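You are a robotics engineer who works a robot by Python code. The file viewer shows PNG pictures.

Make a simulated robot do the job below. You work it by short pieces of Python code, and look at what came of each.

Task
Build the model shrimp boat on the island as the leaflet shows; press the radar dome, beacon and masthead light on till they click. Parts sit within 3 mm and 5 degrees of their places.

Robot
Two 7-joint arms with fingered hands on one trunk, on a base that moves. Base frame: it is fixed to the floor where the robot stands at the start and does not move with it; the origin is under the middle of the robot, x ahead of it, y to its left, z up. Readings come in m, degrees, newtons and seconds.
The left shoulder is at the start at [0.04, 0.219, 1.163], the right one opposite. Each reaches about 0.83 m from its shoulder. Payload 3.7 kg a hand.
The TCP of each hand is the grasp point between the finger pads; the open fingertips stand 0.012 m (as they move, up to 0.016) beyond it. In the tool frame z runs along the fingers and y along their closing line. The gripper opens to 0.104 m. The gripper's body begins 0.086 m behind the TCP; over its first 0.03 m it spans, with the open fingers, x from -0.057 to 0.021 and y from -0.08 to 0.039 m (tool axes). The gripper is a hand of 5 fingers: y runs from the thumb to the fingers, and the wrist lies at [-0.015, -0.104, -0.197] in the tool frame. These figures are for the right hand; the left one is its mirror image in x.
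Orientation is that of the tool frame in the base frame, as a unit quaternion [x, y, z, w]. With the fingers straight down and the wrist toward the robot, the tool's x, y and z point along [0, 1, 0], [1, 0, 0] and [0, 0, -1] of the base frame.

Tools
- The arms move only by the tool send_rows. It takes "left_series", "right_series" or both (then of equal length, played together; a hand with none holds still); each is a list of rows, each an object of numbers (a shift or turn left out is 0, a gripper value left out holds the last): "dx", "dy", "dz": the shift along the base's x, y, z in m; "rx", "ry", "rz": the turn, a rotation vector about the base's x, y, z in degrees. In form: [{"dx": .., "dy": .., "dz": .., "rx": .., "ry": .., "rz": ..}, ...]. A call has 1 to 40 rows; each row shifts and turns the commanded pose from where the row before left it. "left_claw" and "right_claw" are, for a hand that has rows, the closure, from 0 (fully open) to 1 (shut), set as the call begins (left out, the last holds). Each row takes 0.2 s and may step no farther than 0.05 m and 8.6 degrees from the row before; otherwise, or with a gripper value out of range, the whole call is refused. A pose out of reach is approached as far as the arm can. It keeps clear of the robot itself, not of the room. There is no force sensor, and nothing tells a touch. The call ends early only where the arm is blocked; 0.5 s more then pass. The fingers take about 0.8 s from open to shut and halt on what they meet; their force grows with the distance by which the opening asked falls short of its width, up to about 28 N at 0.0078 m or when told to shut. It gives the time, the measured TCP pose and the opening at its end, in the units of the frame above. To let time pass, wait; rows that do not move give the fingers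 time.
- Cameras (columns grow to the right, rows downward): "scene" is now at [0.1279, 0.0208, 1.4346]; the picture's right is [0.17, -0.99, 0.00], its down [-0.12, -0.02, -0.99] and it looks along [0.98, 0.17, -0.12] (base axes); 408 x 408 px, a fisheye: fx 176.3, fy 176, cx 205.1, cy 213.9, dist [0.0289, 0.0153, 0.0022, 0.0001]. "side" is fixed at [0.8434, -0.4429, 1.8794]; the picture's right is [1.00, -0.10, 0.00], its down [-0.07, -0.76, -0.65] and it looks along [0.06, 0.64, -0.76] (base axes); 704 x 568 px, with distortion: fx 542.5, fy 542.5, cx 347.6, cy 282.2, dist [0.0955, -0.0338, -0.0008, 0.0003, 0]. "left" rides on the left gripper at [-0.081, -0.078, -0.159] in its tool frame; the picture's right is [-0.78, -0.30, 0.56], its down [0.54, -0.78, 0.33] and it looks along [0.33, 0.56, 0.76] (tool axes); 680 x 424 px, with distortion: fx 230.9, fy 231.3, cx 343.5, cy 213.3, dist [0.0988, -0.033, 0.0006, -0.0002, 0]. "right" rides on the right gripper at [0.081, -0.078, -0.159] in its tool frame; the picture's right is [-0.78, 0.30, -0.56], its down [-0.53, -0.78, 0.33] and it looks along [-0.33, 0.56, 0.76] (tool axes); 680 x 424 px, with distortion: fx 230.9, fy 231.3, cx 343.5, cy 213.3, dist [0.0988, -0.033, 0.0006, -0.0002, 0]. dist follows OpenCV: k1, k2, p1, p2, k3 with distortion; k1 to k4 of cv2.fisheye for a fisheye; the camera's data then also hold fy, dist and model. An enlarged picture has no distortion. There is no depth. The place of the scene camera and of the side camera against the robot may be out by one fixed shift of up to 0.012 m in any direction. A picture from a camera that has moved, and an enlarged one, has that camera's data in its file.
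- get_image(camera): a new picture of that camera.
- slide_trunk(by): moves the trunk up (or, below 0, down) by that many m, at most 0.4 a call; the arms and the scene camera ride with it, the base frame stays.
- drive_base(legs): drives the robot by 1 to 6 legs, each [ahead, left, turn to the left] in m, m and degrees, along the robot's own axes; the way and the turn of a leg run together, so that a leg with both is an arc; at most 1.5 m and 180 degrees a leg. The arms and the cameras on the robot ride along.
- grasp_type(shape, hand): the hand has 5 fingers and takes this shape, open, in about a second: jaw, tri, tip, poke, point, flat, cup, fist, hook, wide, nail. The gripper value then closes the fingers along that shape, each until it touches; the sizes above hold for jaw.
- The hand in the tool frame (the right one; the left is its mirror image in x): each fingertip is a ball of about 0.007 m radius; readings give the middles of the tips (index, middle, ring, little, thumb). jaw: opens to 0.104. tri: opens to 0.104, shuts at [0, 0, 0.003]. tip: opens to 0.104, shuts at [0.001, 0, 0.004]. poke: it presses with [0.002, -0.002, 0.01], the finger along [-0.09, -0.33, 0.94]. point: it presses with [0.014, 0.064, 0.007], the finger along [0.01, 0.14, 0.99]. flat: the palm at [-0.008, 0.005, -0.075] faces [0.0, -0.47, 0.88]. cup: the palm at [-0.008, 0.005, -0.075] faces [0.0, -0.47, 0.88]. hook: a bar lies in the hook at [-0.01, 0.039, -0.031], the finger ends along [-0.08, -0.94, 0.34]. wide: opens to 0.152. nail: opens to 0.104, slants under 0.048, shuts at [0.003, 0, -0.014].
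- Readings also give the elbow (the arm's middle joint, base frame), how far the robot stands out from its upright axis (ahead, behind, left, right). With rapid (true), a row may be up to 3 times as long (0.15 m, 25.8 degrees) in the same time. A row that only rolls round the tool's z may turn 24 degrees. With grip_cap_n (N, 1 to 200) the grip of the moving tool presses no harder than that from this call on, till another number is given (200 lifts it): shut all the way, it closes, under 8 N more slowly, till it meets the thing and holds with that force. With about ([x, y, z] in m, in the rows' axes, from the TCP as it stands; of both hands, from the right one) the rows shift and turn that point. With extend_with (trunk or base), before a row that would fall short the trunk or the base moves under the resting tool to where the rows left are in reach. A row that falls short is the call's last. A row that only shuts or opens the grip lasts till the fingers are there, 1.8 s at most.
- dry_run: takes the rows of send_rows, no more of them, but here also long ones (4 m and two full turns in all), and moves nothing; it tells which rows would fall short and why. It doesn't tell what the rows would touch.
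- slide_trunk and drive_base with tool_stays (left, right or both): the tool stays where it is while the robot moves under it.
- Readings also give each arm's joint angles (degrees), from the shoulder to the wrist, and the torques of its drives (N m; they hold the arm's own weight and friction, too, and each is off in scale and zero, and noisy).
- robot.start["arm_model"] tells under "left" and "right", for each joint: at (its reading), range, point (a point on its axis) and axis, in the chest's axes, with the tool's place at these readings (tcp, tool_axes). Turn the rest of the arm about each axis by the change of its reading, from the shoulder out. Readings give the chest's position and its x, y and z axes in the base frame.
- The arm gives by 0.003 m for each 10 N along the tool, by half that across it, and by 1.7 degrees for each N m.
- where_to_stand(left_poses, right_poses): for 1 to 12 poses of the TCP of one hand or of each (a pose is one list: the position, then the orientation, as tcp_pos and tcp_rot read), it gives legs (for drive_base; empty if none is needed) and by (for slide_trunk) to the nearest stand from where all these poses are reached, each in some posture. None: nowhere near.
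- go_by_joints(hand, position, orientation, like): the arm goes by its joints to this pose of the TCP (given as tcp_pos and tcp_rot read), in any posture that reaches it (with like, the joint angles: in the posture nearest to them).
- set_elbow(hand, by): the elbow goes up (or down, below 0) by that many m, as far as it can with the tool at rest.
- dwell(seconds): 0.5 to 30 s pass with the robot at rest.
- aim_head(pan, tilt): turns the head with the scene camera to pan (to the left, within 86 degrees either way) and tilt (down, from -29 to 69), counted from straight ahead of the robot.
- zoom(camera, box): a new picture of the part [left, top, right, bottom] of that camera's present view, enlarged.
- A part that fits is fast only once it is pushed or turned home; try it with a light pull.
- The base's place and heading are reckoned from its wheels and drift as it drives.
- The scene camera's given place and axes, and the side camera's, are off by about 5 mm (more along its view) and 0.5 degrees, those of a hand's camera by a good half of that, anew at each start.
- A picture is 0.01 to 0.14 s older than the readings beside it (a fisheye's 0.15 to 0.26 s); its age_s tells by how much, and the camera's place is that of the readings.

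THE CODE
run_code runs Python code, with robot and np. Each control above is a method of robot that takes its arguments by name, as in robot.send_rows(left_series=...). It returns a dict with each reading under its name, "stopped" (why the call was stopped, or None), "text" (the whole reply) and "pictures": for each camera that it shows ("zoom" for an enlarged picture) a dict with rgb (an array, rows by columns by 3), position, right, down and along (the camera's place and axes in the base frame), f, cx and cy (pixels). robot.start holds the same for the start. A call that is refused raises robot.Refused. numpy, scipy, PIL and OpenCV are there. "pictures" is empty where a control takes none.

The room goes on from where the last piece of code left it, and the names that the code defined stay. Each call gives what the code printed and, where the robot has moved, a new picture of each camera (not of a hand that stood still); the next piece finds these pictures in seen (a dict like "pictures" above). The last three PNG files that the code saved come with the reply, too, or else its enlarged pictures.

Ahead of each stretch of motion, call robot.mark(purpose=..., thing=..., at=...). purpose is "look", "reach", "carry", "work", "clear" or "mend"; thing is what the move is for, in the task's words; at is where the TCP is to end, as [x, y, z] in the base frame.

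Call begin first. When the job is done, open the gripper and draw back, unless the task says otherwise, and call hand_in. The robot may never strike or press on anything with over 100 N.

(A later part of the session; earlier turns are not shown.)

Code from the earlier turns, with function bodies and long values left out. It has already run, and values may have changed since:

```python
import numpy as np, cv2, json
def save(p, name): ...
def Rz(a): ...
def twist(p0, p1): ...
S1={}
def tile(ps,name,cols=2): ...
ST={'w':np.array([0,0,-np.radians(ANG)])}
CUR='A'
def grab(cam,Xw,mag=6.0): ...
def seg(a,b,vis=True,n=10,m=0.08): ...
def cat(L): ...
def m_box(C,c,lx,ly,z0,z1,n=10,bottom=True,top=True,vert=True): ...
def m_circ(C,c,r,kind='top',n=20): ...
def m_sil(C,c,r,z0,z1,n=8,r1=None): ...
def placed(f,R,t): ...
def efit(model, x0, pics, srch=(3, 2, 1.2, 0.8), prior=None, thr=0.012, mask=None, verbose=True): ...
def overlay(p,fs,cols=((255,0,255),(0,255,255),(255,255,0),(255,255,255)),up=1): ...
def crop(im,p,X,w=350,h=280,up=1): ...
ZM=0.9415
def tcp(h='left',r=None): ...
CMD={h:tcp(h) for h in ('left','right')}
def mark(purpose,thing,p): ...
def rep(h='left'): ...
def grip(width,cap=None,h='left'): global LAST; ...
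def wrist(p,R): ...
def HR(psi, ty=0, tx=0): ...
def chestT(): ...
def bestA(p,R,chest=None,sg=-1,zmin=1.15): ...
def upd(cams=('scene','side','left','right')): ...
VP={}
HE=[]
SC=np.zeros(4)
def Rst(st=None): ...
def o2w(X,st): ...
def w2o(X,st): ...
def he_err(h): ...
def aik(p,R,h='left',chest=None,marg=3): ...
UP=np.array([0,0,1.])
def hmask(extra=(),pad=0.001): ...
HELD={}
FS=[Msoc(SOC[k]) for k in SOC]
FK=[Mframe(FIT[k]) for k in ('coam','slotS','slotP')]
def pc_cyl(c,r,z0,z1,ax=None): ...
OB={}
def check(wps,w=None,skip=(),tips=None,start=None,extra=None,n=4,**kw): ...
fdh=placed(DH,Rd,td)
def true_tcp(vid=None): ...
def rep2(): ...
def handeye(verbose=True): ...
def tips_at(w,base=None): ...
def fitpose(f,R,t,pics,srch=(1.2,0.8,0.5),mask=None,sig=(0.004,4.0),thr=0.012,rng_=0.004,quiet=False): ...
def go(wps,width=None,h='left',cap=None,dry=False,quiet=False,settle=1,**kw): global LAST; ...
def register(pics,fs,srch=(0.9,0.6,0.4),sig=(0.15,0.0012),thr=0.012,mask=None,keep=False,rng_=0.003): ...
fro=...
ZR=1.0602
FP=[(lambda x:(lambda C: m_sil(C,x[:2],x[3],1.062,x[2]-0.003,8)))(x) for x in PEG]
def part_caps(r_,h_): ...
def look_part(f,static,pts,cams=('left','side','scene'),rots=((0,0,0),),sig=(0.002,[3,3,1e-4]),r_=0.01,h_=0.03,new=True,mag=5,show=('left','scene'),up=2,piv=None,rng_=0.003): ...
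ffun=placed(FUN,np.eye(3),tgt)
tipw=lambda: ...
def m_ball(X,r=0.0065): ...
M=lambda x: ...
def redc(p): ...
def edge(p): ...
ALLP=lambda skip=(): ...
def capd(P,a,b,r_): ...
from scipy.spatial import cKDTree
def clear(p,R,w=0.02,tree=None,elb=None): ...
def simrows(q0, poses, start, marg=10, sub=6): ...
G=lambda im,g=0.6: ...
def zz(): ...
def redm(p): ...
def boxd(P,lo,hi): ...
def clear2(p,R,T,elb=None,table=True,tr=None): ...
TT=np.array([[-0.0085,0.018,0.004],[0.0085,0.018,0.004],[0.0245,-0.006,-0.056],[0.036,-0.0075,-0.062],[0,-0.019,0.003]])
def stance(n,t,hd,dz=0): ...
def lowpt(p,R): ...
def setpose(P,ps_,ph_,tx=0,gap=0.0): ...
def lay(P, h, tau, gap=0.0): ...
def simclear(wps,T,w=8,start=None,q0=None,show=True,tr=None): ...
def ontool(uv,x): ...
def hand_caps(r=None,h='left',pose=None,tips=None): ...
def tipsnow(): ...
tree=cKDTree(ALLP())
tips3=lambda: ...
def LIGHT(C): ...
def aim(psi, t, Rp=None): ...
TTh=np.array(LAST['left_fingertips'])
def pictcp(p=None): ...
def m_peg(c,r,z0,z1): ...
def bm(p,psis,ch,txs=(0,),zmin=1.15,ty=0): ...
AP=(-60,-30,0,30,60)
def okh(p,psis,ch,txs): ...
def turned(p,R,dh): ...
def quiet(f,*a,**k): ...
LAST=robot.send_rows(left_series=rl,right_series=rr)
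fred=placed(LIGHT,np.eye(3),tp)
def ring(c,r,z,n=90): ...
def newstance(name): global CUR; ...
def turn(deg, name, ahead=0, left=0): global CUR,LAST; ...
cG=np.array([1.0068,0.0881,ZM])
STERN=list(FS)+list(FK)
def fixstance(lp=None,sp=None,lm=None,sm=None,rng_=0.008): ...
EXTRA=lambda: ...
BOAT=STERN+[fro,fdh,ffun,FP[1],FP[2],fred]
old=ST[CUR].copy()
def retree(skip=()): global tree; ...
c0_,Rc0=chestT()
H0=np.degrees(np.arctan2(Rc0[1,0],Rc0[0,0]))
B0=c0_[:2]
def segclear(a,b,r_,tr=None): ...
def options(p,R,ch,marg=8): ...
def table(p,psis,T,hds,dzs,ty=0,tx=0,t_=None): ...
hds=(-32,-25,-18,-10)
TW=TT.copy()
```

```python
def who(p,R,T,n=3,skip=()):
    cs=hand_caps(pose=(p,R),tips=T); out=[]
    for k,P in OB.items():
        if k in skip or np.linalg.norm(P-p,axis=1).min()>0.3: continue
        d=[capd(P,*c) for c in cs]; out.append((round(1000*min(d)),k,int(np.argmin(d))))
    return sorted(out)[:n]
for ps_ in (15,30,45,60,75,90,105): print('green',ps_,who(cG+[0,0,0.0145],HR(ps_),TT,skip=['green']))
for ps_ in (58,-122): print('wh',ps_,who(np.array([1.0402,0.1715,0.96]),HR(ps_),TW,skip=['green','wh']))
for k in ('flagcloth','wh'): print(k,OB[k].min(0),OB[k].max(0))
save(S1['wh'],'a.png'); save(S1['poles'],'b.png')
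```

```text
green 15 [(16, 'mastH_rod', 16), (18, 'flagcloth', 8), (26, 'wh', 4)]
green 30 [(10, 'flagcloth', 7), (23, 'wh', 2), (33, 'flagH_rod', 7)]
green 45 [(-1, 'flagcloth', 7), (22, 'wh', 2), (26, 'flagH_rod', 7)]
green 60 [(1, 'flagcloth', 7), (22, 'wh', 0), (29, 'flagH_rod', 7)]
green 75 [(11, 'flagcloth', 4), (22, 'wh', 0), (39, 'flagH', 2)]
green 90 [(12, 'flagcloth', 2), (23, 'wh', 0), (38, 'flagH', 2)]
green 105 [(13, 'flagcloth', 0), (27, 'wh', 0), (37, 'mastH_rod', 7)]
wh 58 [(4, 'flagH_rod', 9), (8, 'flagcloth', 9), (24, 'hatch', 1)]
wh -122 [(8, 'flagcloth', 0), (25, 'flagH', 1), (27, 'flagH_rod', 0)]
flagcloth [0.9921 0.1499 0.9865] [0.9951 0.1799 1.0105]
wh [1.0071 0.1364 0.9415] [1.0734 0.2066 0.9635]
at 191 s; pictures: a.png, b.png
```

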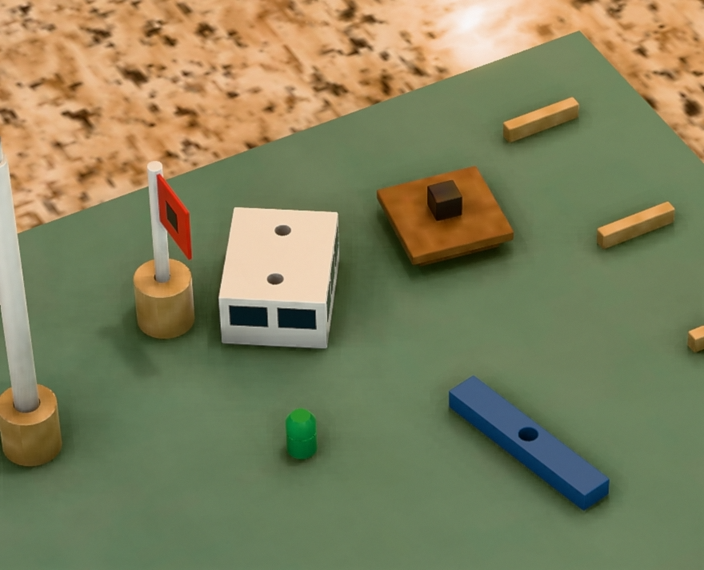

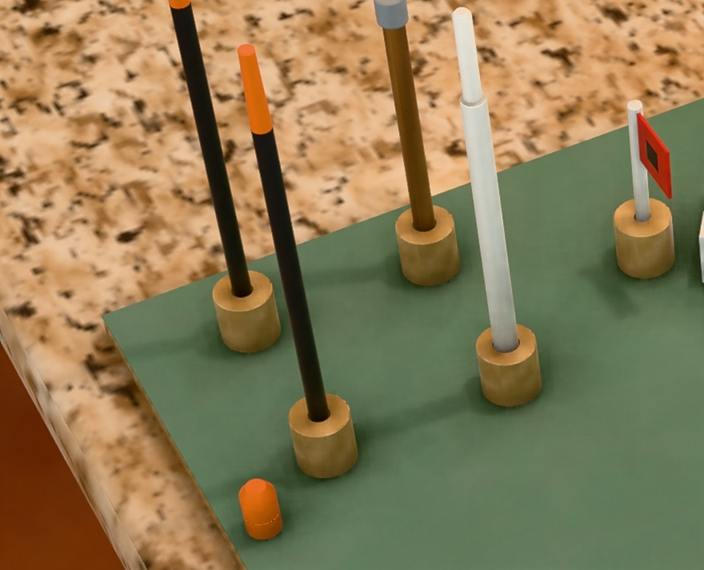

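```python
def window(p,R,ch,cl=15,marg=8):
    op=[x for x in options(np.array(p),R,ch,marg) if x[2]>cl and x[4][2]>1.12]
    return op
def wmax(p,psis,ch,txs=(0,)):
    b=(0,None)
    for tx in txs:
        for ps_ in psis:
            n=len(window(p,HR(ps_,0,tx),ch))*3
            if n>b[0]: b=(n,ps_,tx)
        if b[0]>=12: break
    return '.' if b[1] is None else '%d@%d%s'%(b[0],b[1],'/%d'%b[2] if b[2] else '')
T2=[('green',(1.0068,0.0881,0.956),(20,80,95),(0,)),('greenP',(0.858,-0.349,1.085),(0,),(0,)),('wh',(1.046,0.168,0.96),(58,),(0,)),('whP',(0.877,-0.394,1.12),(-90,),(0,)),('wr',(1.1176,-0.0854,0.942),(-55,35),(0,)),('wrP',(0.877,-0.394,1.11),(0,-90),(0,)),
('dome',(1.2064,-0.2861,0.956),AP,(0,10,20)),('domeP',(0.877,-0.379,1.125),(-90,-45,0),(0,))]
retree()
for dz in (0,0.06):
  STS=[(t_,hd) for t_ in (-0.246,-0.30,-0.35,-0.40) for hd in (-35,-27,-20)]
  print('dz',dz,'   ',*['%-10s'%('%.2f,%d'%s) for s in STS])
  for nm,p,psis,txs in T2:
    print('%-8s'%nm,*['%-10s'%wmax(p,psis,stance(0.341,t_,hd,dz),txs) for t_,hd in STS])
```

```text
dz 0     -0.25,-35  -0.25,-27  -0.25,-20  -0.30,-35  -0.30,-27  -0.30,-20  -0.35,-35  -0.35,-27  -0.35,-20  -0.40,-35  -0.40,-27  -0.40,-20 
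green    18@95      36@80      51@80      24@95      39@95      57@95      33@95      48@95      63@95      36@95      57@95      75@95     
greenP   48@0       60@0       69@0       39@0       51@0       63@0       30@0       45@0       57@0       24@0       39@0       51@0      
wh       .          .          .          .          .          6@58       12@58      30@58      72@58      57@58      75@58      .         
whP      69@-90     75@-90     72@-90     60@-90     72@-90     72@-90     51@-90     66@-90     69@-90     42@-90     57@-90     66@-90    
wr       63@-55     57@35      72@35      66@-55     54@35      66@35      42@35      54@35      66@35      39@35      51@35      69@35     
wrP      69@-90     75@-90     75@0       60@-90     72@-90     72@0       51@-90     66@-90     69@-90     42@-90     57@-90     66@-90    
dome     60@-30/20  .          .          81@0/10    66@0/20    .          66@0/10    60@0/20    .          63@0/10    54@0/20    84@0/20   
domeP    69@-45     78@-45     87@-45     60@-45     72@-45     81@-45     51@-90     63@-90     72@-45     39@-90     54@-90     66@-90    
dz 0.06     -0.25,-35  -0.25,-27  -0.25,-20  -0.30,-35  -0.30,-27  -0.30,-20  -0.35,-35  -0.35,-27  -0.35,-20  -0.40,-35  -0.40,-27  -0.40,-20 
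green    45@80      57@80      66@80      51@95      69@95      75@95      57@95      72@95      78@95      63@95      75@95      81@95     
greenP   48@0       63@0       72@0       42@0       57@0       66@0       36@0       51@0       63@0       30@0       45@0       57@0      
wh       .          .          6@58       3@58       15@58      27@58      60@58      72@58      81@58      78@58      .          .         
whP      69@-90     75@-90     75@-90     60@-90     72@-90     75@-90     54@-90     66@-90     72@-90     45@-90     57@-90     66@-90    
wr       66@-55     78@35      81@35      66@35      78@35      81@35      63@35      75@35      81@35      66@35      75@35      81@35     
wrP      69@-90     75@-90     78@0       60@-90     72@-90     75@0       54@-90     66@-90     72@-90     45@-90     57@-90     66@-90    
dome     84@0/20    .          .          84@0/10    .          .          81@0/10    84@0/20    .          81@0/10    84@0/20    .         
domeP    69@-45     78@-45     84@-45     60@-45     69@-90     78@-45     51@-90     63@-90     72@-90     42@-90     57@-90     66@-90
at 191 s; pictures: none, as the robot has not moved
```

```python
def drive(name,dn=0,dt=0,deg=0,stay=None):
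    global LAST,CUR
    def basepose(r): x,y,h=r['robot x, y, heading']; return np.array([x,y,0]),Rz(h)
    c,Rc=chestT(); h0=np.degrees(np.arctan2(Rc[1,0],Rc[0,0])); leg=twist((0,0,h0),(dn/(1+SC[0]),dt/(1+SC[0]),h0+deg))
    b0,D0=basepose(LAST); keep={h:(D0.T@(w2o(CMD[h][0],CUR)-b0),D0.T@Rst().T@CMD[h][1]) for h in CMD}
    LAST=robot.drive_base(legs=[leg],**({'tool_stays':stay} if stay else {})); b1,D1=basepose(LAST)
    ST[name]=ST[CUR].copy(); CUR=name
    for h in CMD:
        if h!=stay: CMD[h]=(o2w(b1+D1@keep[h][0],CUR),Rst()@D1@keep[h][1])
    print('leg',np.round(leg,3),'base',LAST['robot x, y, heading'],'stopped',LAST['stopped']); rep()
def trunk(by,stay=None):
    global LAST
    z0=LAST['chest position'][2]; LAST=robot.slide_trunk(by=by,**({'tool_stays':stay} if stay else {})); dz=(LAST['chest position'][2]-z0)*(1+SC[0])
    for h in CMD:
        if h!=stay: CMD[h]=(CMD[h][0]+[0,0,dz],CMD[h][1])
    print('trunk',LAST['trunk travel left (down, up)'],'stopped',LAST['stopped']); rep()
mark('reach','green light',cG+[0,0,0.014])
trunk(0.055,'left')
drive('C',-0.002,-0.12,0,'left')
```

```text
trunk [-0.455, 0.016] stopped None
t 192.8 stopped None | tcp [ 0.8952 -0.1389  1.1413] err mm [ 3.3 -1.5 -3.4] deg [0.07 0.21 0.11] | w 0.0145 | q [120, 73, -102, 120, 69, -106, 93] elbow [0.728 0.111 1.281] chest z 1.2185
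leg [ 0.063 -0.104  0.   ] base [0.4467, -0.0364, -16.8] stopped None
t 196.0 stopped None | tcp [ 0.8956 -0.1384  1.1441] err mm [ 3.7 -1.  -0.5] deg [0.07 0.21 0.11] | w 0.0145 | q [122, 94, -97, 121, 64, -104, 71] elbow [0.652 0.064 1.225] chest z 1.2186
at 196 s; pictures: scene, right, side
```

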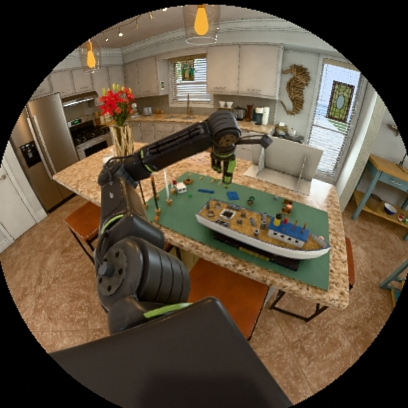

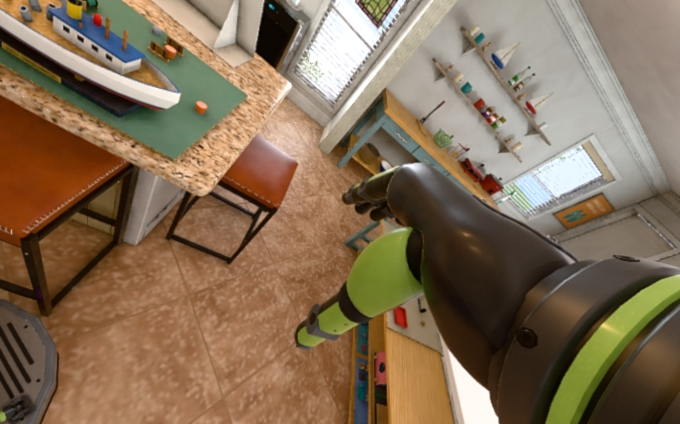

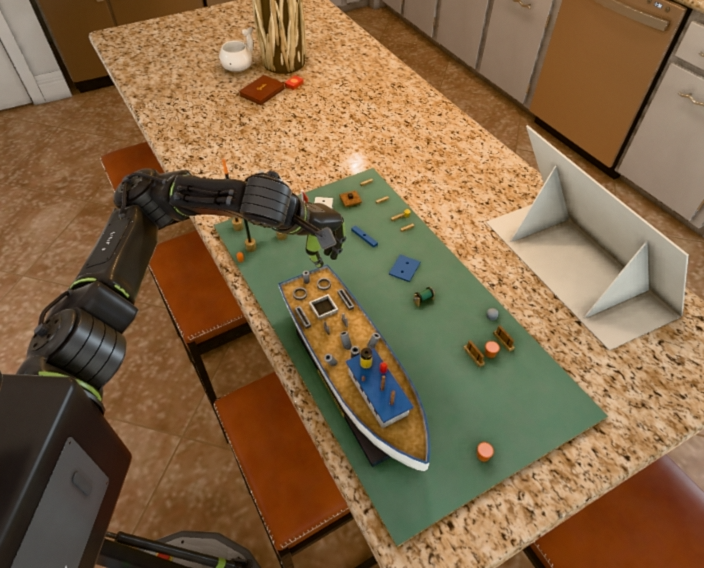

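```python
fixstance(lp=[(0.879,-0.16,1.03),(0.878,-0.27,1.04)],lm=STERN); rep2()
c0_,Rc0=chestT(); H0=np.degrees(np.arctan2(Rc0[1,0],Rc0[0,0])); B0=c0_[:2]; print(c0_,H0)
psd=grab('side',cG+0.008*UP,6); _,tG=fitpose(LIGHT,np.eye(3),cG,[psd],sig=([0.003,0.003,1e-5],1e-3),mask=hmask()); 
retree(['green'])
gT=np.array([0.0003,0.0018,0.0033])
for ps_ in (20,85):
    Rg=HR(ps_); pg=tG+[0,0,0.0118]-Rg@gT
    wps=[(np.array([0.975,-0.02,1.10]),HR(0.35*20+0.65*ps_)),(pg+[0,-0.012,0.06],Rg),(pg+[0,0,0.022],Rg,0.02)]
    simclear(wps+[(pg,Rg,0.008)],TT); print(quiet(go,wps+[(pg,Rg,0.008)],dry=True))
```

```text
reg ('left', 52) inl 518/526 things seemed off by [-0.8 -1.1  0.7] rot [ 0.06  0.07 -0.12]
scale 0.9835 dz 11.3 tilt [0.03 0.1 ] left [0.37 0.04 0.06] [ 1.6 -0.6  4.1]
stance change [ 0.9 -1.1] 0.13
   ('left', 51) [-0.   0.  -0.2] [ 0.02 -0.   -0.  ]
   ('left', 52) [ 0.  -0.   0.6] [ 0.04  0.06 -0.  ]
  true tcp [ 0.8961 -0.1372  1.1433] minus cmd [ 3.6 -0.9 -1.2] [0.03 0.16 0.11]
[ 0.3391 -0.3637  1.2272] -32.15341971138784
  fit: []
  pose [1.0068 0.0881 0.9415] moved [0. 0. 0.] [0. 0. 0.] | yaw 0.00 up [0. 0.]
14 rows (hand,caps,forearm,table,joint): [(89, 3, 167, 264, 11), (77, 11, 167, 262, 15), (67, 11, 160, 260, 21), (67, 11, 147, 251, 27), (68, 11, 130, 235, 32), (81, 11, 108, 212, 39), (68, 16, 83, 187, 40), (42, 16, 59, 163, 36), (30, 16, 41, 142, 33), (23, 8, 31, 125, 31), (17, 8, 26, 114, 29), (16, 8, 23, 106, 27), (16, 8, 22, 100, 26), (16, 8, 21, 98, 26)]
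  end q [112, 101, -120, 75, 66, -49, 37] elbow [0.614 0.084 1.202] wrist [0.902 0.065 1.154]
True
16 rows (hand,caps,forearm,table,joint): [(90, 3, 166, 265, 10), (83, 3, 165, 265, 10), (73, 11, 163, 266, 9), (69, 11, 159, 262, 9), (68, 11, 154, 253, 9), (66, 11, 148, 244, 9), (70, 11, 140, 227, 11), (70, 7, 129, 204, 14), (55, 7, 117, 180, 18), (44, 2, 107, 158, 21), (25, 2, 100, 138, 25), (15, 2, 95, 123, 27), (14, 2, 93, 113, 29), (13, 2, 92, 105, 30), (13, 2, 91, 100, 31), (14, 2, 91, 98, 31)]
  end q [88, 81, -104, 62, 60, -83, 104] elbow [0.701 0.024 1.222] wrist [ 0.984 -0.017  1.154]
True
at 196 s; pictures: scene, side, a.png
```

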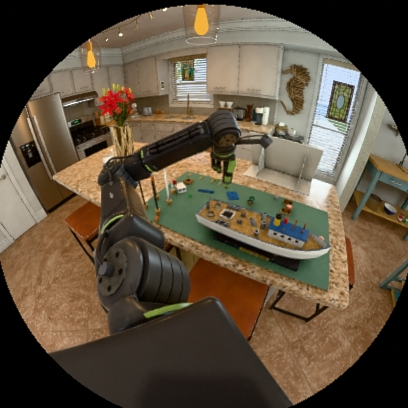

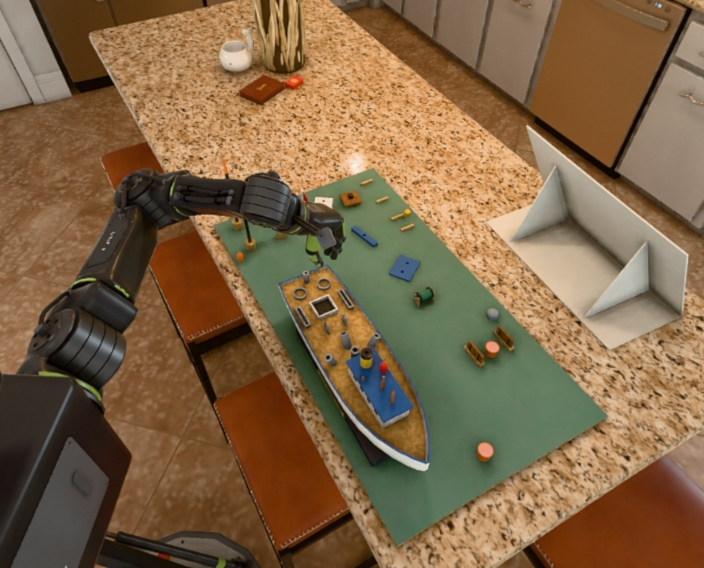

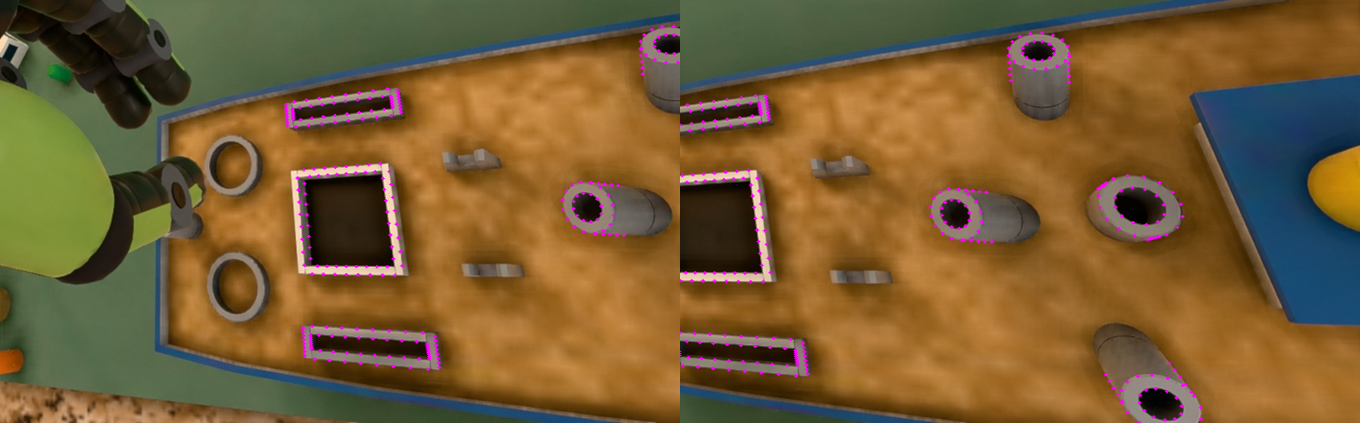

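```python
t_,R_=true_tcp(); CMD['left']=(t_+[0,0,0.0005],CMD['left'][1])
pl=grab('left',tcp()[0]+tcp()[1]@[0,0.015,-0.025],3.2); ps_=grab('scene',tcp()[0]+tcp()[1]@[0,0.0,-0.035],6); psd=grab('side',tcp()[0]+tcp()[1]@[0,0.0,-0.035],6); prr=None
def m_caps(idx):
    cs=hand_caps(pose=true_tcp())
    def g(C):
        L=[]
        for i in idx:
            a,b,r_=cs[i]; n=np.cross(b-a,C-a); n/=np.linalg.norm(n)
            L+=[seg(a+s*r_*n,b+s*r_*n,True,10,0.0) for s in (1,-1)]
        return cat(L)
    return g
tile([G(overlay(p,[m_caps((0,1)),m_caps((2,3)),m_caps((10,11,12))],up=u),0.6) for p,u in ((pl,1),(psd,1))]+[G(overlay(ps_,[m_caps((0,1)),m_caps((2,3)),m_caps((10,11,12))]),0.6)],'a.png',2)
print(OB['funnel'].min(0),OB['funnel'].max(0))
tg=np.array([0.8582,-0.3492,ZR]); Th=tips_at(0.005,TTh); To=tips_at(0.014,TTh)
for tx in (0,8):
  for ps in (-30,-24,-18,-12,-6,0):
    R=HR(ps,0,tx); p=tg+[0,0,0.0115]-R@gT; print(tx,ps,who(p,R,To,4,skip=['lp_green','roof','dh']))
```

```text
[ 0.868  -0.3339  1.0602] [ 0.8875 -0.3144  1.0946]
0 -30 [(-3, 'peg2', 1), (5, 'red', 3), (7, 'funnel', 3), (14, 'peg1', 3)]
0 -24 [(0, 'peg2', 1), (5, 'funnel', 3), (5, 'red', 3), (12, 'peg1', 3)]
0 -18 [(3, 'peg2', 1), (4, 'funnel', 3), (5, 'red', 3), (11, 'peg1', 3)]
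0 -12 [(3, 'funnel', 3), (6, 'peg2', 1), (6, 'red', 3), (10, 'peg1', 3)]
0 -6 [(1, 'funnel', 3), (7, 'red', 3), (8, 'peg1', 3), (9, 'peg2', 1)]
0 0 [(-1, 'funnel', 3), (6, 'peg1', 3), (8, 'red', 1), (11, 'peg2', 1)]
8 -30 [(-1, 'peg2', 1), (7, 'funnel', 3), (8, 'red', 3), (14, 'peg1', 3)]
8 -24 [(1, 'peg2', 1), (6, 'funnel', 3), (8, 'red', 3), (12, 'peg1', 3)]
8 -18 [(3, 'peg2', 1), (4, 'funnel', 3), (8, 'red', 3), (11, 'peg1', 3)]
8 -12 [(3, 'funnel', 3), (6, 'peg2', 1), (9, 'red', 3), (10, 'peg1', 3)]
8 -6 [(1, 'funnel', 3), (8, 'peg1', 3), (9, 'peg2', 1), (10, 'red', 3)]
8 0 [(-1, 'funnel', 3), (7, 'peg1', 3), (11, 'peg2', 1), (11, 'red', 1)]
at 196 s; pictures: a.png
```

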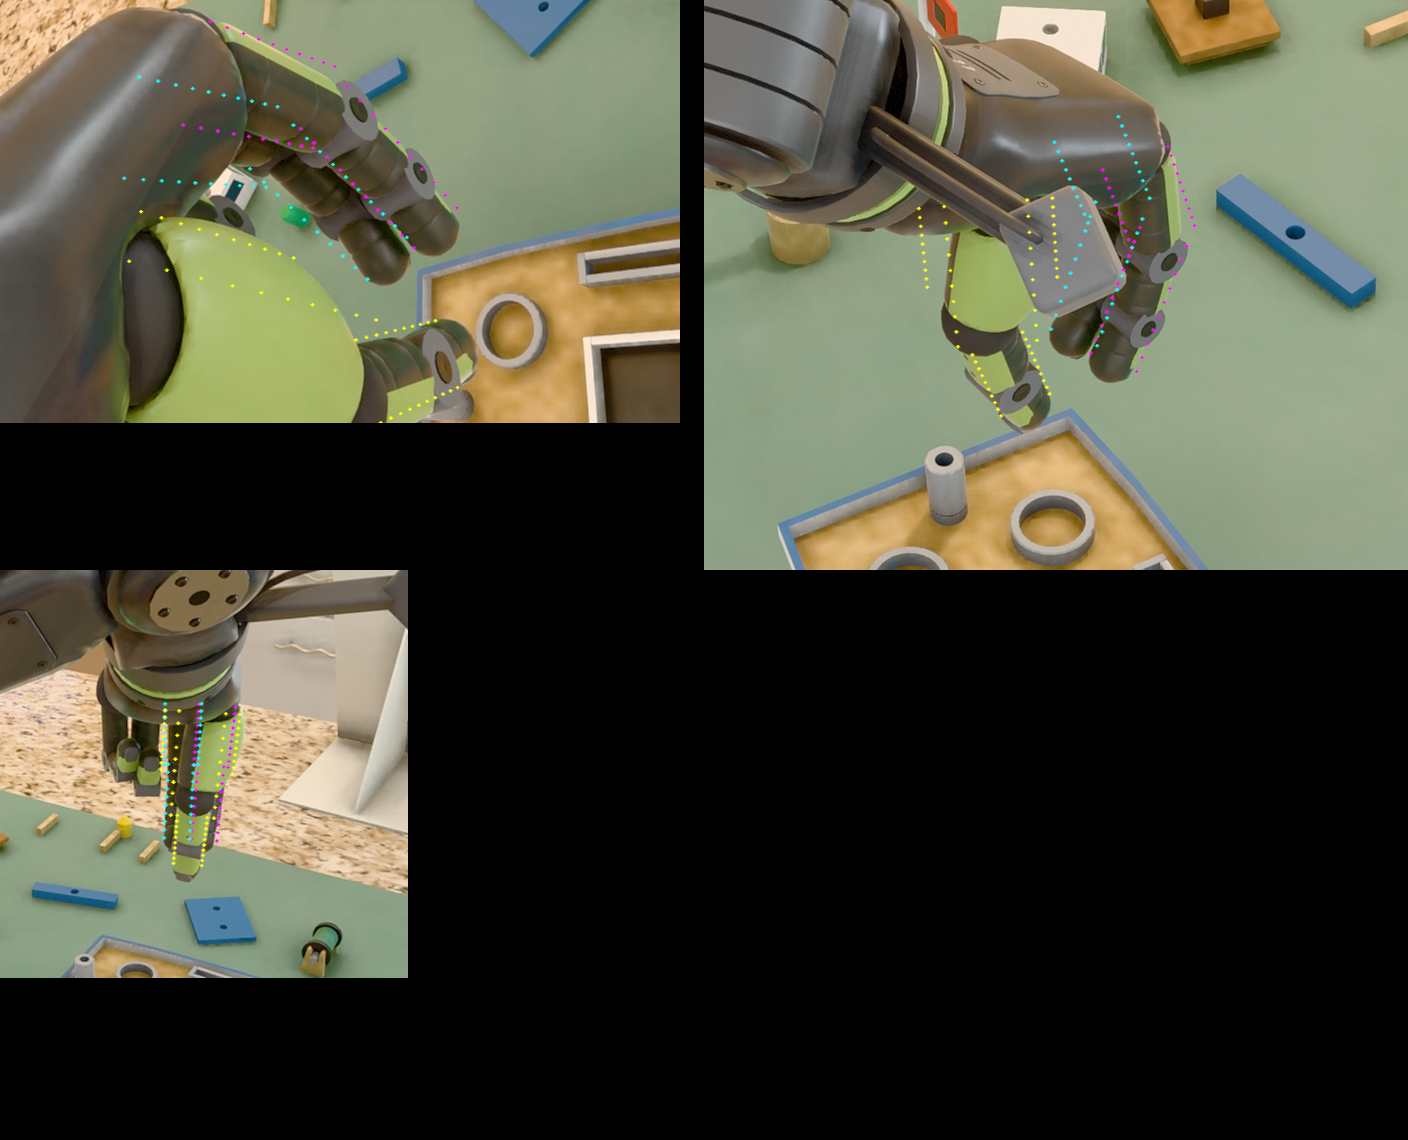

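```python
Rg=HR(25); pg=cG+[0,0,0.0118]-Rg@gT
wps=[(np.array([0.975,-0.02,1.10]),HR(24)),(pg+[0,-0.012,0.06],Rg),(pg+[0,0,0.02],Rg,0.02)]
simclear(wps+[(pg,Rg,0.008)],TT)
mark('reach','green light',pg)
go(wps,width=0.024,cap=3,settle=2); r_h=LAST
upd(); X=cG+0.008*UP; pl=grab('left',X,6); pT,RT=pictcp(); print(pT-CMD['left'][0])
_,tL=fitpose(LIGHT,np.eye(3),cG,[pl],sig=([0.003,0.003,1e-5],1e-3),mask=hmask(pad=-0.001))
psn=grab('scene',X,6); psd=grab('side',X,6)
tile([G(overlay(pl,[placed(LIGHT,np.eye(3),tL)]),0.7),G(overlay(psn,[placed(LIGHT,np.eye(3),cG)]),0.8),G(overlay(psd,[placed(LIGHT,np.eye(3),cG)]),0.8)],'a.png',2)
```

```text
14 rows (hand,caps,forearm,table,joint): [(90, 3, 164, 262, 11), (78, 11, 164, 260, 15), (68, 11, 158, 258, 19), (66, 11, 147, 251, 24), (68, 11, 131, 235, 30), (79, 11, 112, 213, 36), (70, 15, 88, 188, 40), (48, 16, 65, 165, 37), (36, 16, 48, 144, 34), (22, 8, 38, 126, 31), (14, 8, 32, 114, 29), (13, 8, 30, 106, 28), (13, 8, 28, 100, 27), (13, 8, 28, 98, 27)]
  end q [112, 101, -120, 77, 62, -52, 45] elbow [0.617 0.083 1.202] wrist [0.905 0.056 1.154]
t 199.4 stopped None | tcp [1.0038 0.0863 0.976 ] err mm [-1.5 -0.7 -0.6] deg [0.03 0.1  0.28] | w 0.0222 | q [109, 102, -114, 78, 63, -55, 43] elbow [0.621 0.082 1.202] chest z 1.2161
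[-0.0014 -0.0017  0.0003]
  fit: [('left', 56, 57, 0.11)]
  pose [1.0061 0.0863 0.9415] moved [-0.7 -1.8 -0. ] [ 0. -0. -0.] | yaw -0.00 up [-0. -0.]
at 199 s; pictures: scene, left, side, a.png
```

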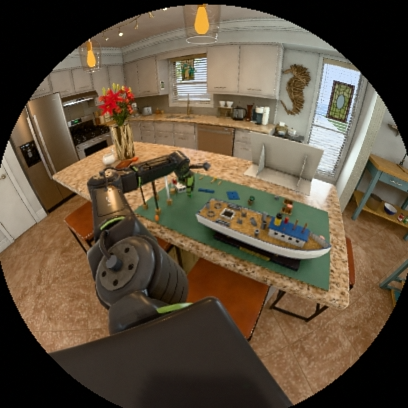

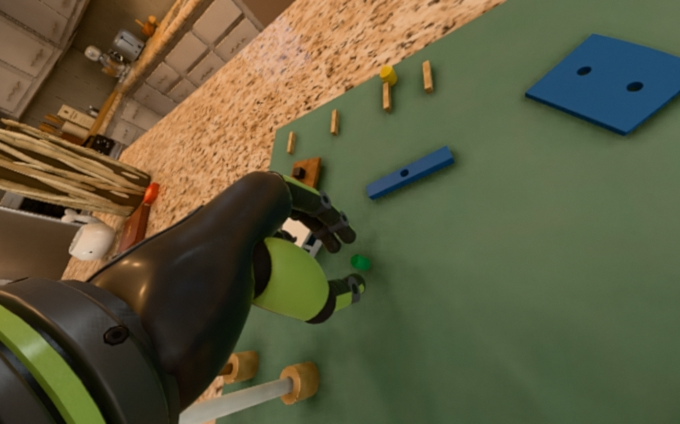

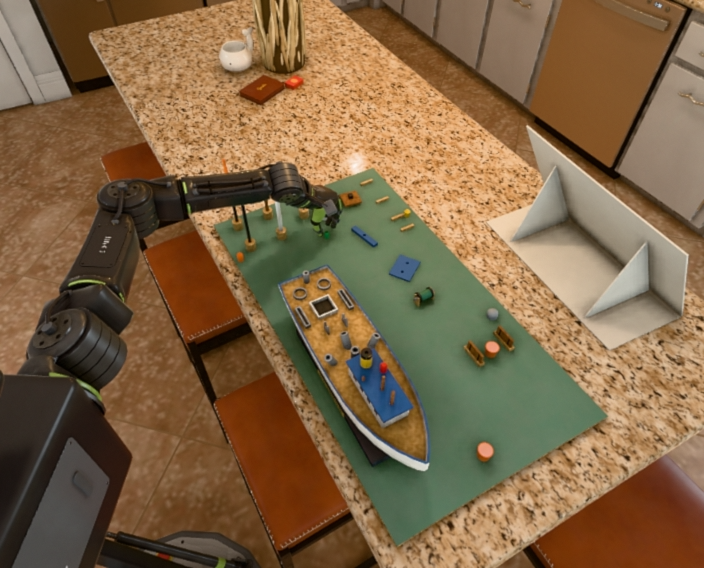

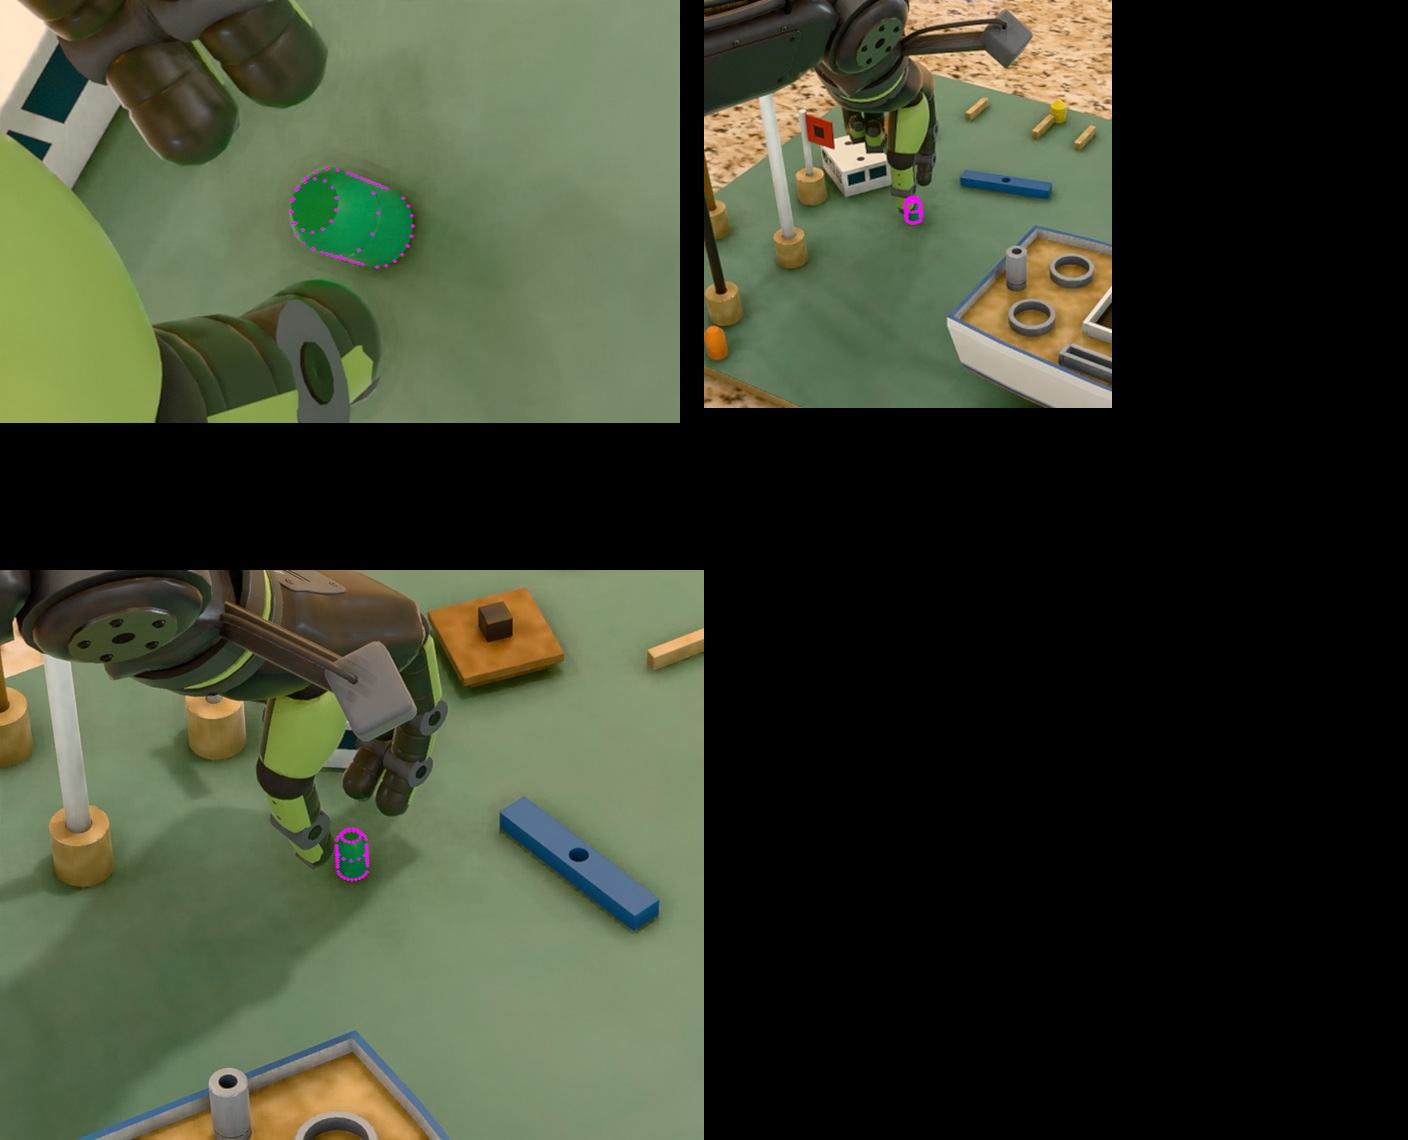

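```python
def BOX(lx,ly,h,holes=(),rh=0.00325,bottom=True): return lambda C: cat([m_box(C,(0,0),lx,ly,0,h,10,bottom=bottom)]+[m_circ(C,(x,y,h),rh,'hole',12) for x,y in holes])
def fitbox(c,yaw,dims,pics,holes=(),rh=0.00325,mask=None,z0=ZM,fit_dims=True):
    Mb=lambda x: placed(BOX(x[3],x[4],x[5],holes,rh),Rz(np.degrees(x[2])),np.array([x[0],x[1],z0]))
    k=0.001 if fit_dims else 1e-6
    x=efit(Mb,np.r_[c,np.radians(yaw),dims],pics,srch=(2,1.2,0.8,0.5),prior=[0.003,0.003,0.05,k,k,k/2],mask=mask); print('  c',x[:2],'yaw %.2f'%np.degrees(x[2]),'dims',(1000*x[3:]).round(1)); return x,Mb(x)
HH=[(-0.01475,0),(0.01475,0)]
m=hmask()
pwr=grab('side',np.array([1.1176,-0.0854,ZM]),6); xWR,fWR=fitbox((1.1176,-0.0854),35.2,(0.0648,0.0501,0.004),[pwr],HH,mask=m)
pct=grab('side',np.array([1.0858,0.0449,ZM]),6); xCT,fCT=fitbox((1.0858,0.0449),98.3,(0.0789,0.0121,0.008),[pct],[(0,0)],0.0038,mask=m)
fG=placed(LIGHT,np.eye(3),cG)
def CYL(r_,h,r1=None,rb=None): return lambda C: cat([m_circ(C,(0,0,0),r_,'bottom',24),m_sil(C,(0,0),r_,0.001,h-0.001,8,r1),m_circ(C,(0,0,h),r1 or r_,'top',24)])
fMH=placed(CYL(0.012,0.022),np.eye(3),np.array([0.9133,0.1412,ZM]))
pls=[grab('left',np.array(X_),3) for X_ in ([1.1176,-0.0854,ZM],[1.0858,0.0449,ZM],[0.9133,0.1412,ZM+0.01])]+[pl]
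register(pls,[fWR,fCT,fG,fMH],mask=m,keep=True,sig=(0.2,0.003)); pT,RT=pictcp(); print('true-cmd',(1000*(pT-CMD['left'][0])).round(1))
tile([overlay(p,[fWR,fCT,fG,fMH]) for p in pls[:3]+[pwr]],'a.png',2)
```

```text
fit: [('side', 97, 98, 0.04)]
  c [ 1.1173 -0.0857] yaw 35.15 dims [64.9 51.   4.4]
  fit: [('side', 82, 82, 0.05)]
  c [1.0856 0.0445] yaw 103.55 dims [78.5 13.7  8.5]
  reg ('left', 53) inl 244/265 things seemed off by [-0.5 -1.4 -0.2] rot [0.11 0.15 0.11]
true-cmd [-0.9 -0.1  0.3]
at 199 s; pictures: a.png
```

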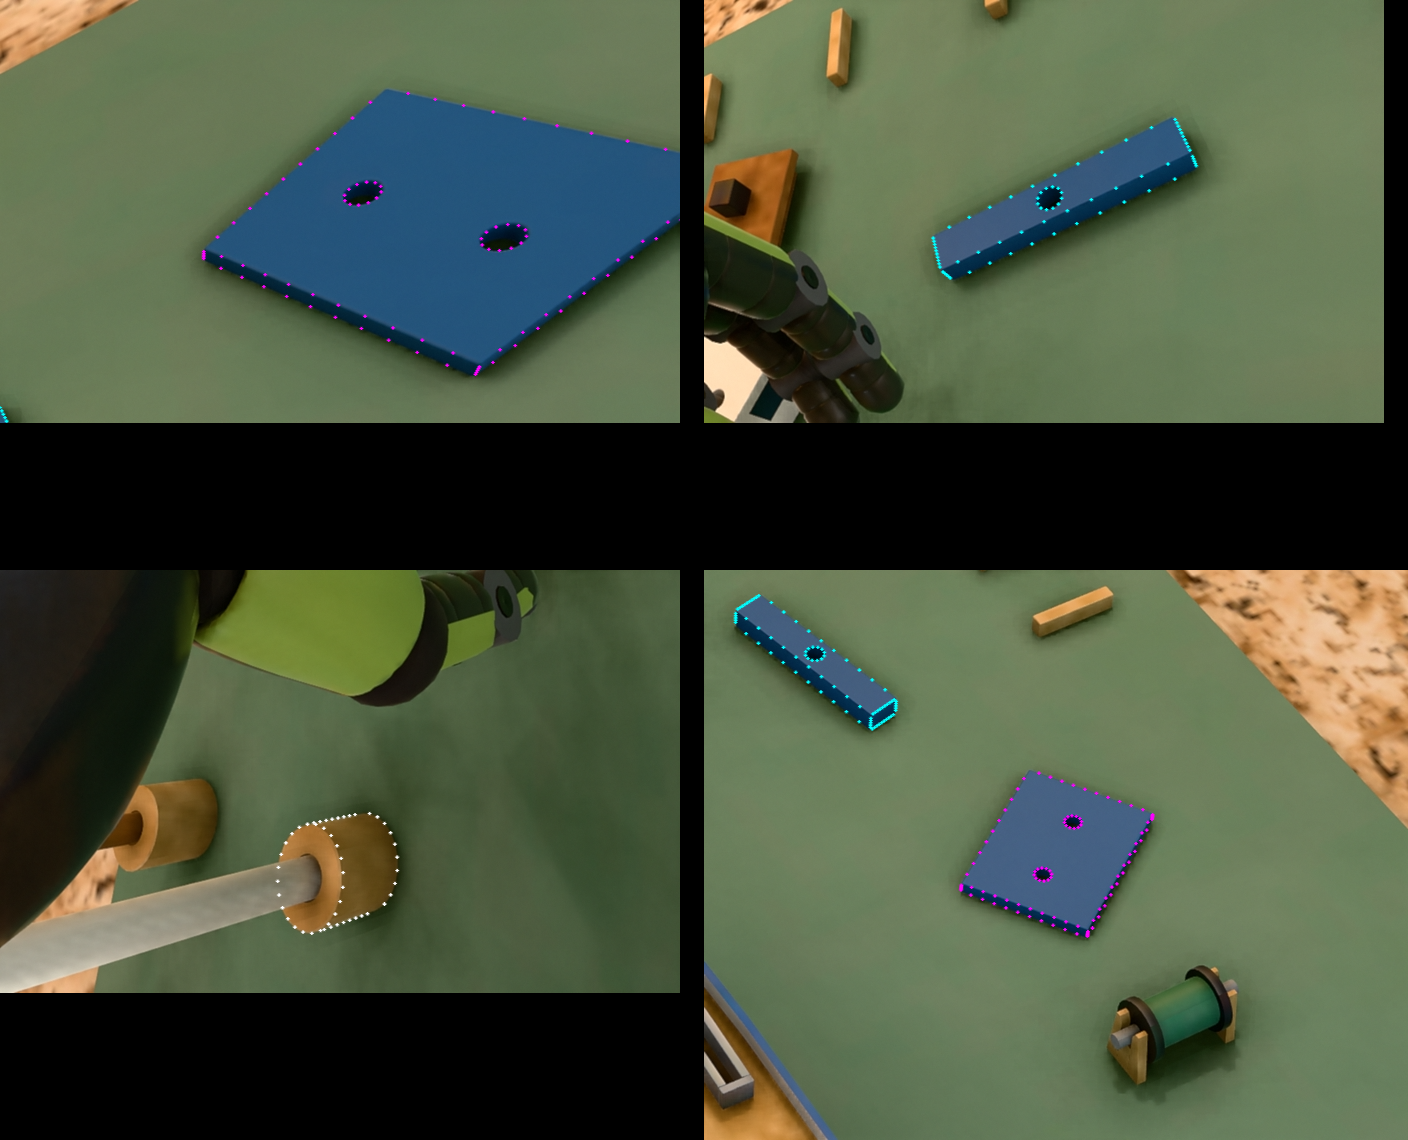

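```python
off=pT-CMD['left'][0]; pg2=pg-off
mark('reach','green light',pg2)
go([(pg2,Rg,0.008)],settle=0)
grip(0.0,cap=3)
upd(('left','side')); pl=grab('left',X,6); pls=[grab('left',np.array(X_),3) for X_ in ([1.1176,-0.0854,ZM],[1.0858,0.0449,ZM],[0.9133,0.1412,ZM+0.01])]
register(pls,[fWR,fCT,fMH],mask=hmask(),sig=(0.2,0.003)); pT,RT=pictcp(); print('true-cmd',(1000*(pT-CMD['left'][0])).round(1))
psd=grab('side',X,6)
R2,t2=fitpose(LIGHT,np.eye(3),cG,[pl,psd],sig=([0.002,0.002,1e-5],[2,2,1e-3]),mask=hmask(pad=-0.001)); print('in tool',RT.T@(t2-pT))
tile([G(overlay(pl,[placed(LIGHT,R2,t2)]),0.65),G(crop(overlay(psd,[placed(LIGHT,R2,t2)],up=3),psd,X,500,424,3),0.7)],'a.png',2)
```

```text
t 200.5 stopped None | tcp [1.0059 0.0855 0.9553] err mm [-0.3 -1.7 -1.1] deg [0.02 0.27 0.28] | w 0.0222 | q [107, 100, -117, 76, 64, -50, 46] elbow [0.625 0.077 1.204] chest z 1.2161
t 202.0 stopped None | tcp [1.0058 0.0856 0.9554] err mm [-0.4 -1.6 -1. ] deg [0.02 0.27 0.28] | w 0.0043 | q [107, 100, -117, 76, 64, -50, 45] elbow [0.625 0.077 1.204] chest z 1.2161
tips [[-0.0095, 0.0099, 0.004], [0.0091, 0.0081, 0.0038], [0.0251, -0.0068, -0.0595], [0.036, -0.0083, -0.0649], [-0.0004, -0.0097, 0.003]]
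  reg ('left', 54) inl 190/198 things seemed off by [ 0.3 -0.1  0.9] rot [0.14 0.13 0.08]
true-cmd [ 0.3 -0.3 -0.1]
  fit: [('left', 29, 36, 0.13), ('side', 28, 33, 0.26)]
  pose [1.0081 0.089  0.9415] moved [1.3 0.9 0. ] [4.34 4.91 0.  ] | yaw 0.19 up [ 4.89 -4.33]
in tool [0.0012 0.0024 0.0148]
at 202 s; pictures: scene, left, side, a.png
```

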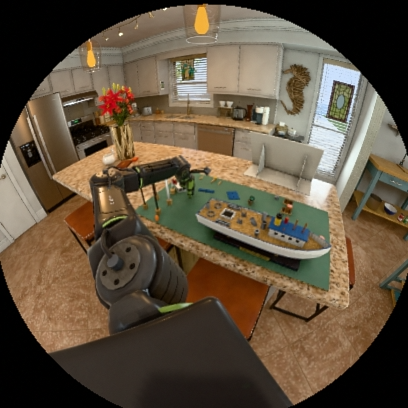

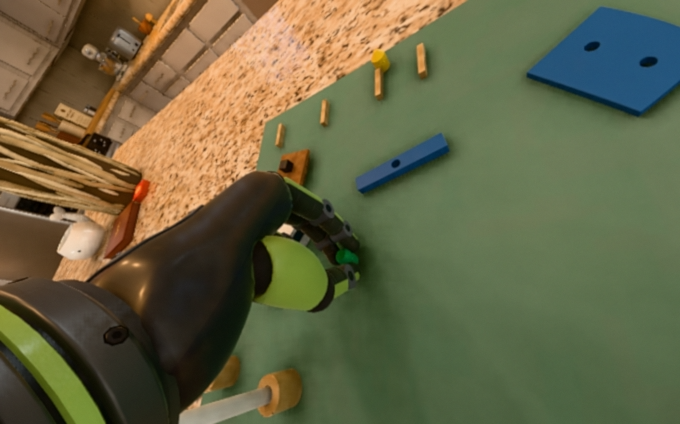

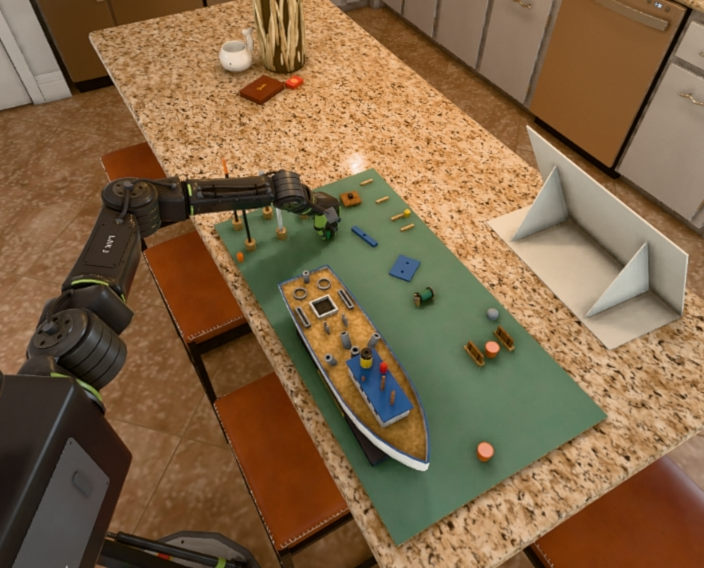

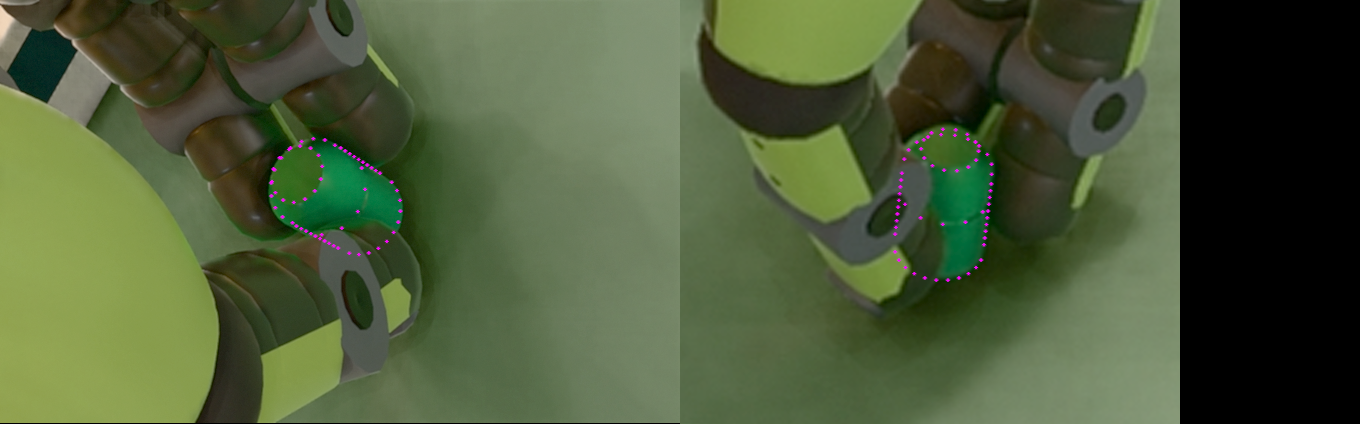

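```python
HELD['R']=RT.T@R2; HELD['t']=RT.T@(t2-pT); OB.pop('green',None); retree()
TTh=np.array(LAST['left_fingertips'])
for ps in (-28,-24,-20,-16):
    p,R=aim(ps,tg+[0,0,0.002]); print(ps,who(p,R,tips_at(0.012,TTh),3,skip=['lp_green','roof','dh']))
pH,RH=aim(-22,tg+[0,0,0.019]); p0,R0=CMD['left']
wps=[(p0+[0,-0.004,0.04],R0,0.02),(np.array([0.975,-0.02,1.09]),HR(18)),(np.array([0.875,-0.27,1.135]),HR(-15,-3)),(pH+[0,0.002,0.03],RH),(pH,RH,0.012)]
simclear(wps,TTh); check(wps,tips=TTh,extra=part_caps(0.006,0.019),n=5)
if go(wps,dry=True):
    mark('carry','green light',pH-[0,0,0.019])
    go(wps,settle=2); r_h=LAST; print(np.round(LAST['left_fingertips'],4).tolist())
    ST1=[FP[1],FP[2],fro,fdh,fred,ffun]
    R2,t2=look_part(LIGHT,ST1,[np.array([0.877,-0.39,1.07])],cams=('left','scene','right','side'),r_=0.007,h_=0.02,show=('left','scene','right'),up=3,sig=(0.002,[4,4,1e-3]))
    print('light bottom - peg',(1000*(t2-tg)).round(1)); rep2()
```

```text
-28 [(2, 'peg2', 1), (5, 'funnel', 3), (8, 'red', 3)]
-24 [(3, 'peg2', 1), (5, 'funnel', 3), (8, 'red', 3)]
-20 [(4, 'funnel', 3), (5, 'peg2', 1), (8, 'red', 3)]
-16 [(2, 'funnel', 3), (7, 'peg2', 1), (9, 'peg1', 3)]
19 rows (hand,caps,forearm,table,joint): [(14, 8, 30, 103, 30), (17, 8, 35, 117, 33), (35, 7, 48, 139, 36), (54, 16, 70, 163, 40), (79, 15, 95, 189, 43), (73, 11, 118, 215, 38), (60, 11, 135, 232, 34), (56, 11, 149, 240, 32), (61, 11, 159, 247, 31), (67, 3, 165, 253, 28), (64, 11, 166, 260, 25), (68, 3, 163, 266, 22), (54, 1, 159, 271, 20), (28, 1, 158, 271, 18), (20, 3, 160, 264, 16), (13, 3, 161, 254, 15), (6, 3, 159, 243, 15), (5, 3, 158, 234, 14), (4, 3, 158, 231, 14)]
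  end q [111, 79, -100, 129, 66, -72, 67] elbow [0.708 0.014 1.253] wrist [ 0.763 -0.273  1.284]
  clearances mm (pose/57,capsule): [('funnel', 4, 56, 3), ('lp_green', 8, 56, 18), ('peg2', 9, 56, 1), ('flagcloth', 14, 0, 8), ('peg1', 14, 56, 3)]
19 every row is in reach
t 207.0 stopped None | tcp [ 0.8561 -0.3481  1.0935] err mm [ 0.6 -0.3 -0.4] deg [ 0.24 -0.05  0.28] | w 0.005 | q [115, 77, -105, 130, 66, -72, 69] elbow [0.717 0.01  1.261] chest z 1.2156
[[-0.0082, 0.0093, 0.0041], [0.0091, 0.0081, 0.0038], [0.0253, -0.0061, -0.0614], [0.0359, -0.0075, -0.0654], [-0.0004, -0.0097, 0.003]]
  reg ('left', 55) inl 190/217 things seemed off by [1.  0.4 0.2] rot [-0.01 -0.08  0.05]
  reg ('scene', 55) inl 431/507 things seemed off by [-0.5 -0.4  0.4] rot [-0.01 -0.03  0.01]
  reg ('right', 55) inl 442/581 things seemed off by [-0.3  0.9 -0.3] rot [ 0.05 -0.04  0.11]
  fit: [('left', 22, 23, 0.13), ('scene', 4, 5, 0.67), ('right', 19, 26, 0.31), ('side', 22, 24, 0.17)]
  pose [ 0.8571 -0.3493  1.0811] moved [-1.1 -0.1  1.9] [-0.48  3.12  0.  ] | yaw -47.22 up [3.11 0.48]
light bottom - peg [-1.1 -0.1 20.9]
  true tcp [ 0.8552 -0.3485  1.0933] minus cmd [-0.3 -0.7 -0.6] [0.25 0.03 0.22]
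at 207 s; pictures: scene, left, side, a.png
```

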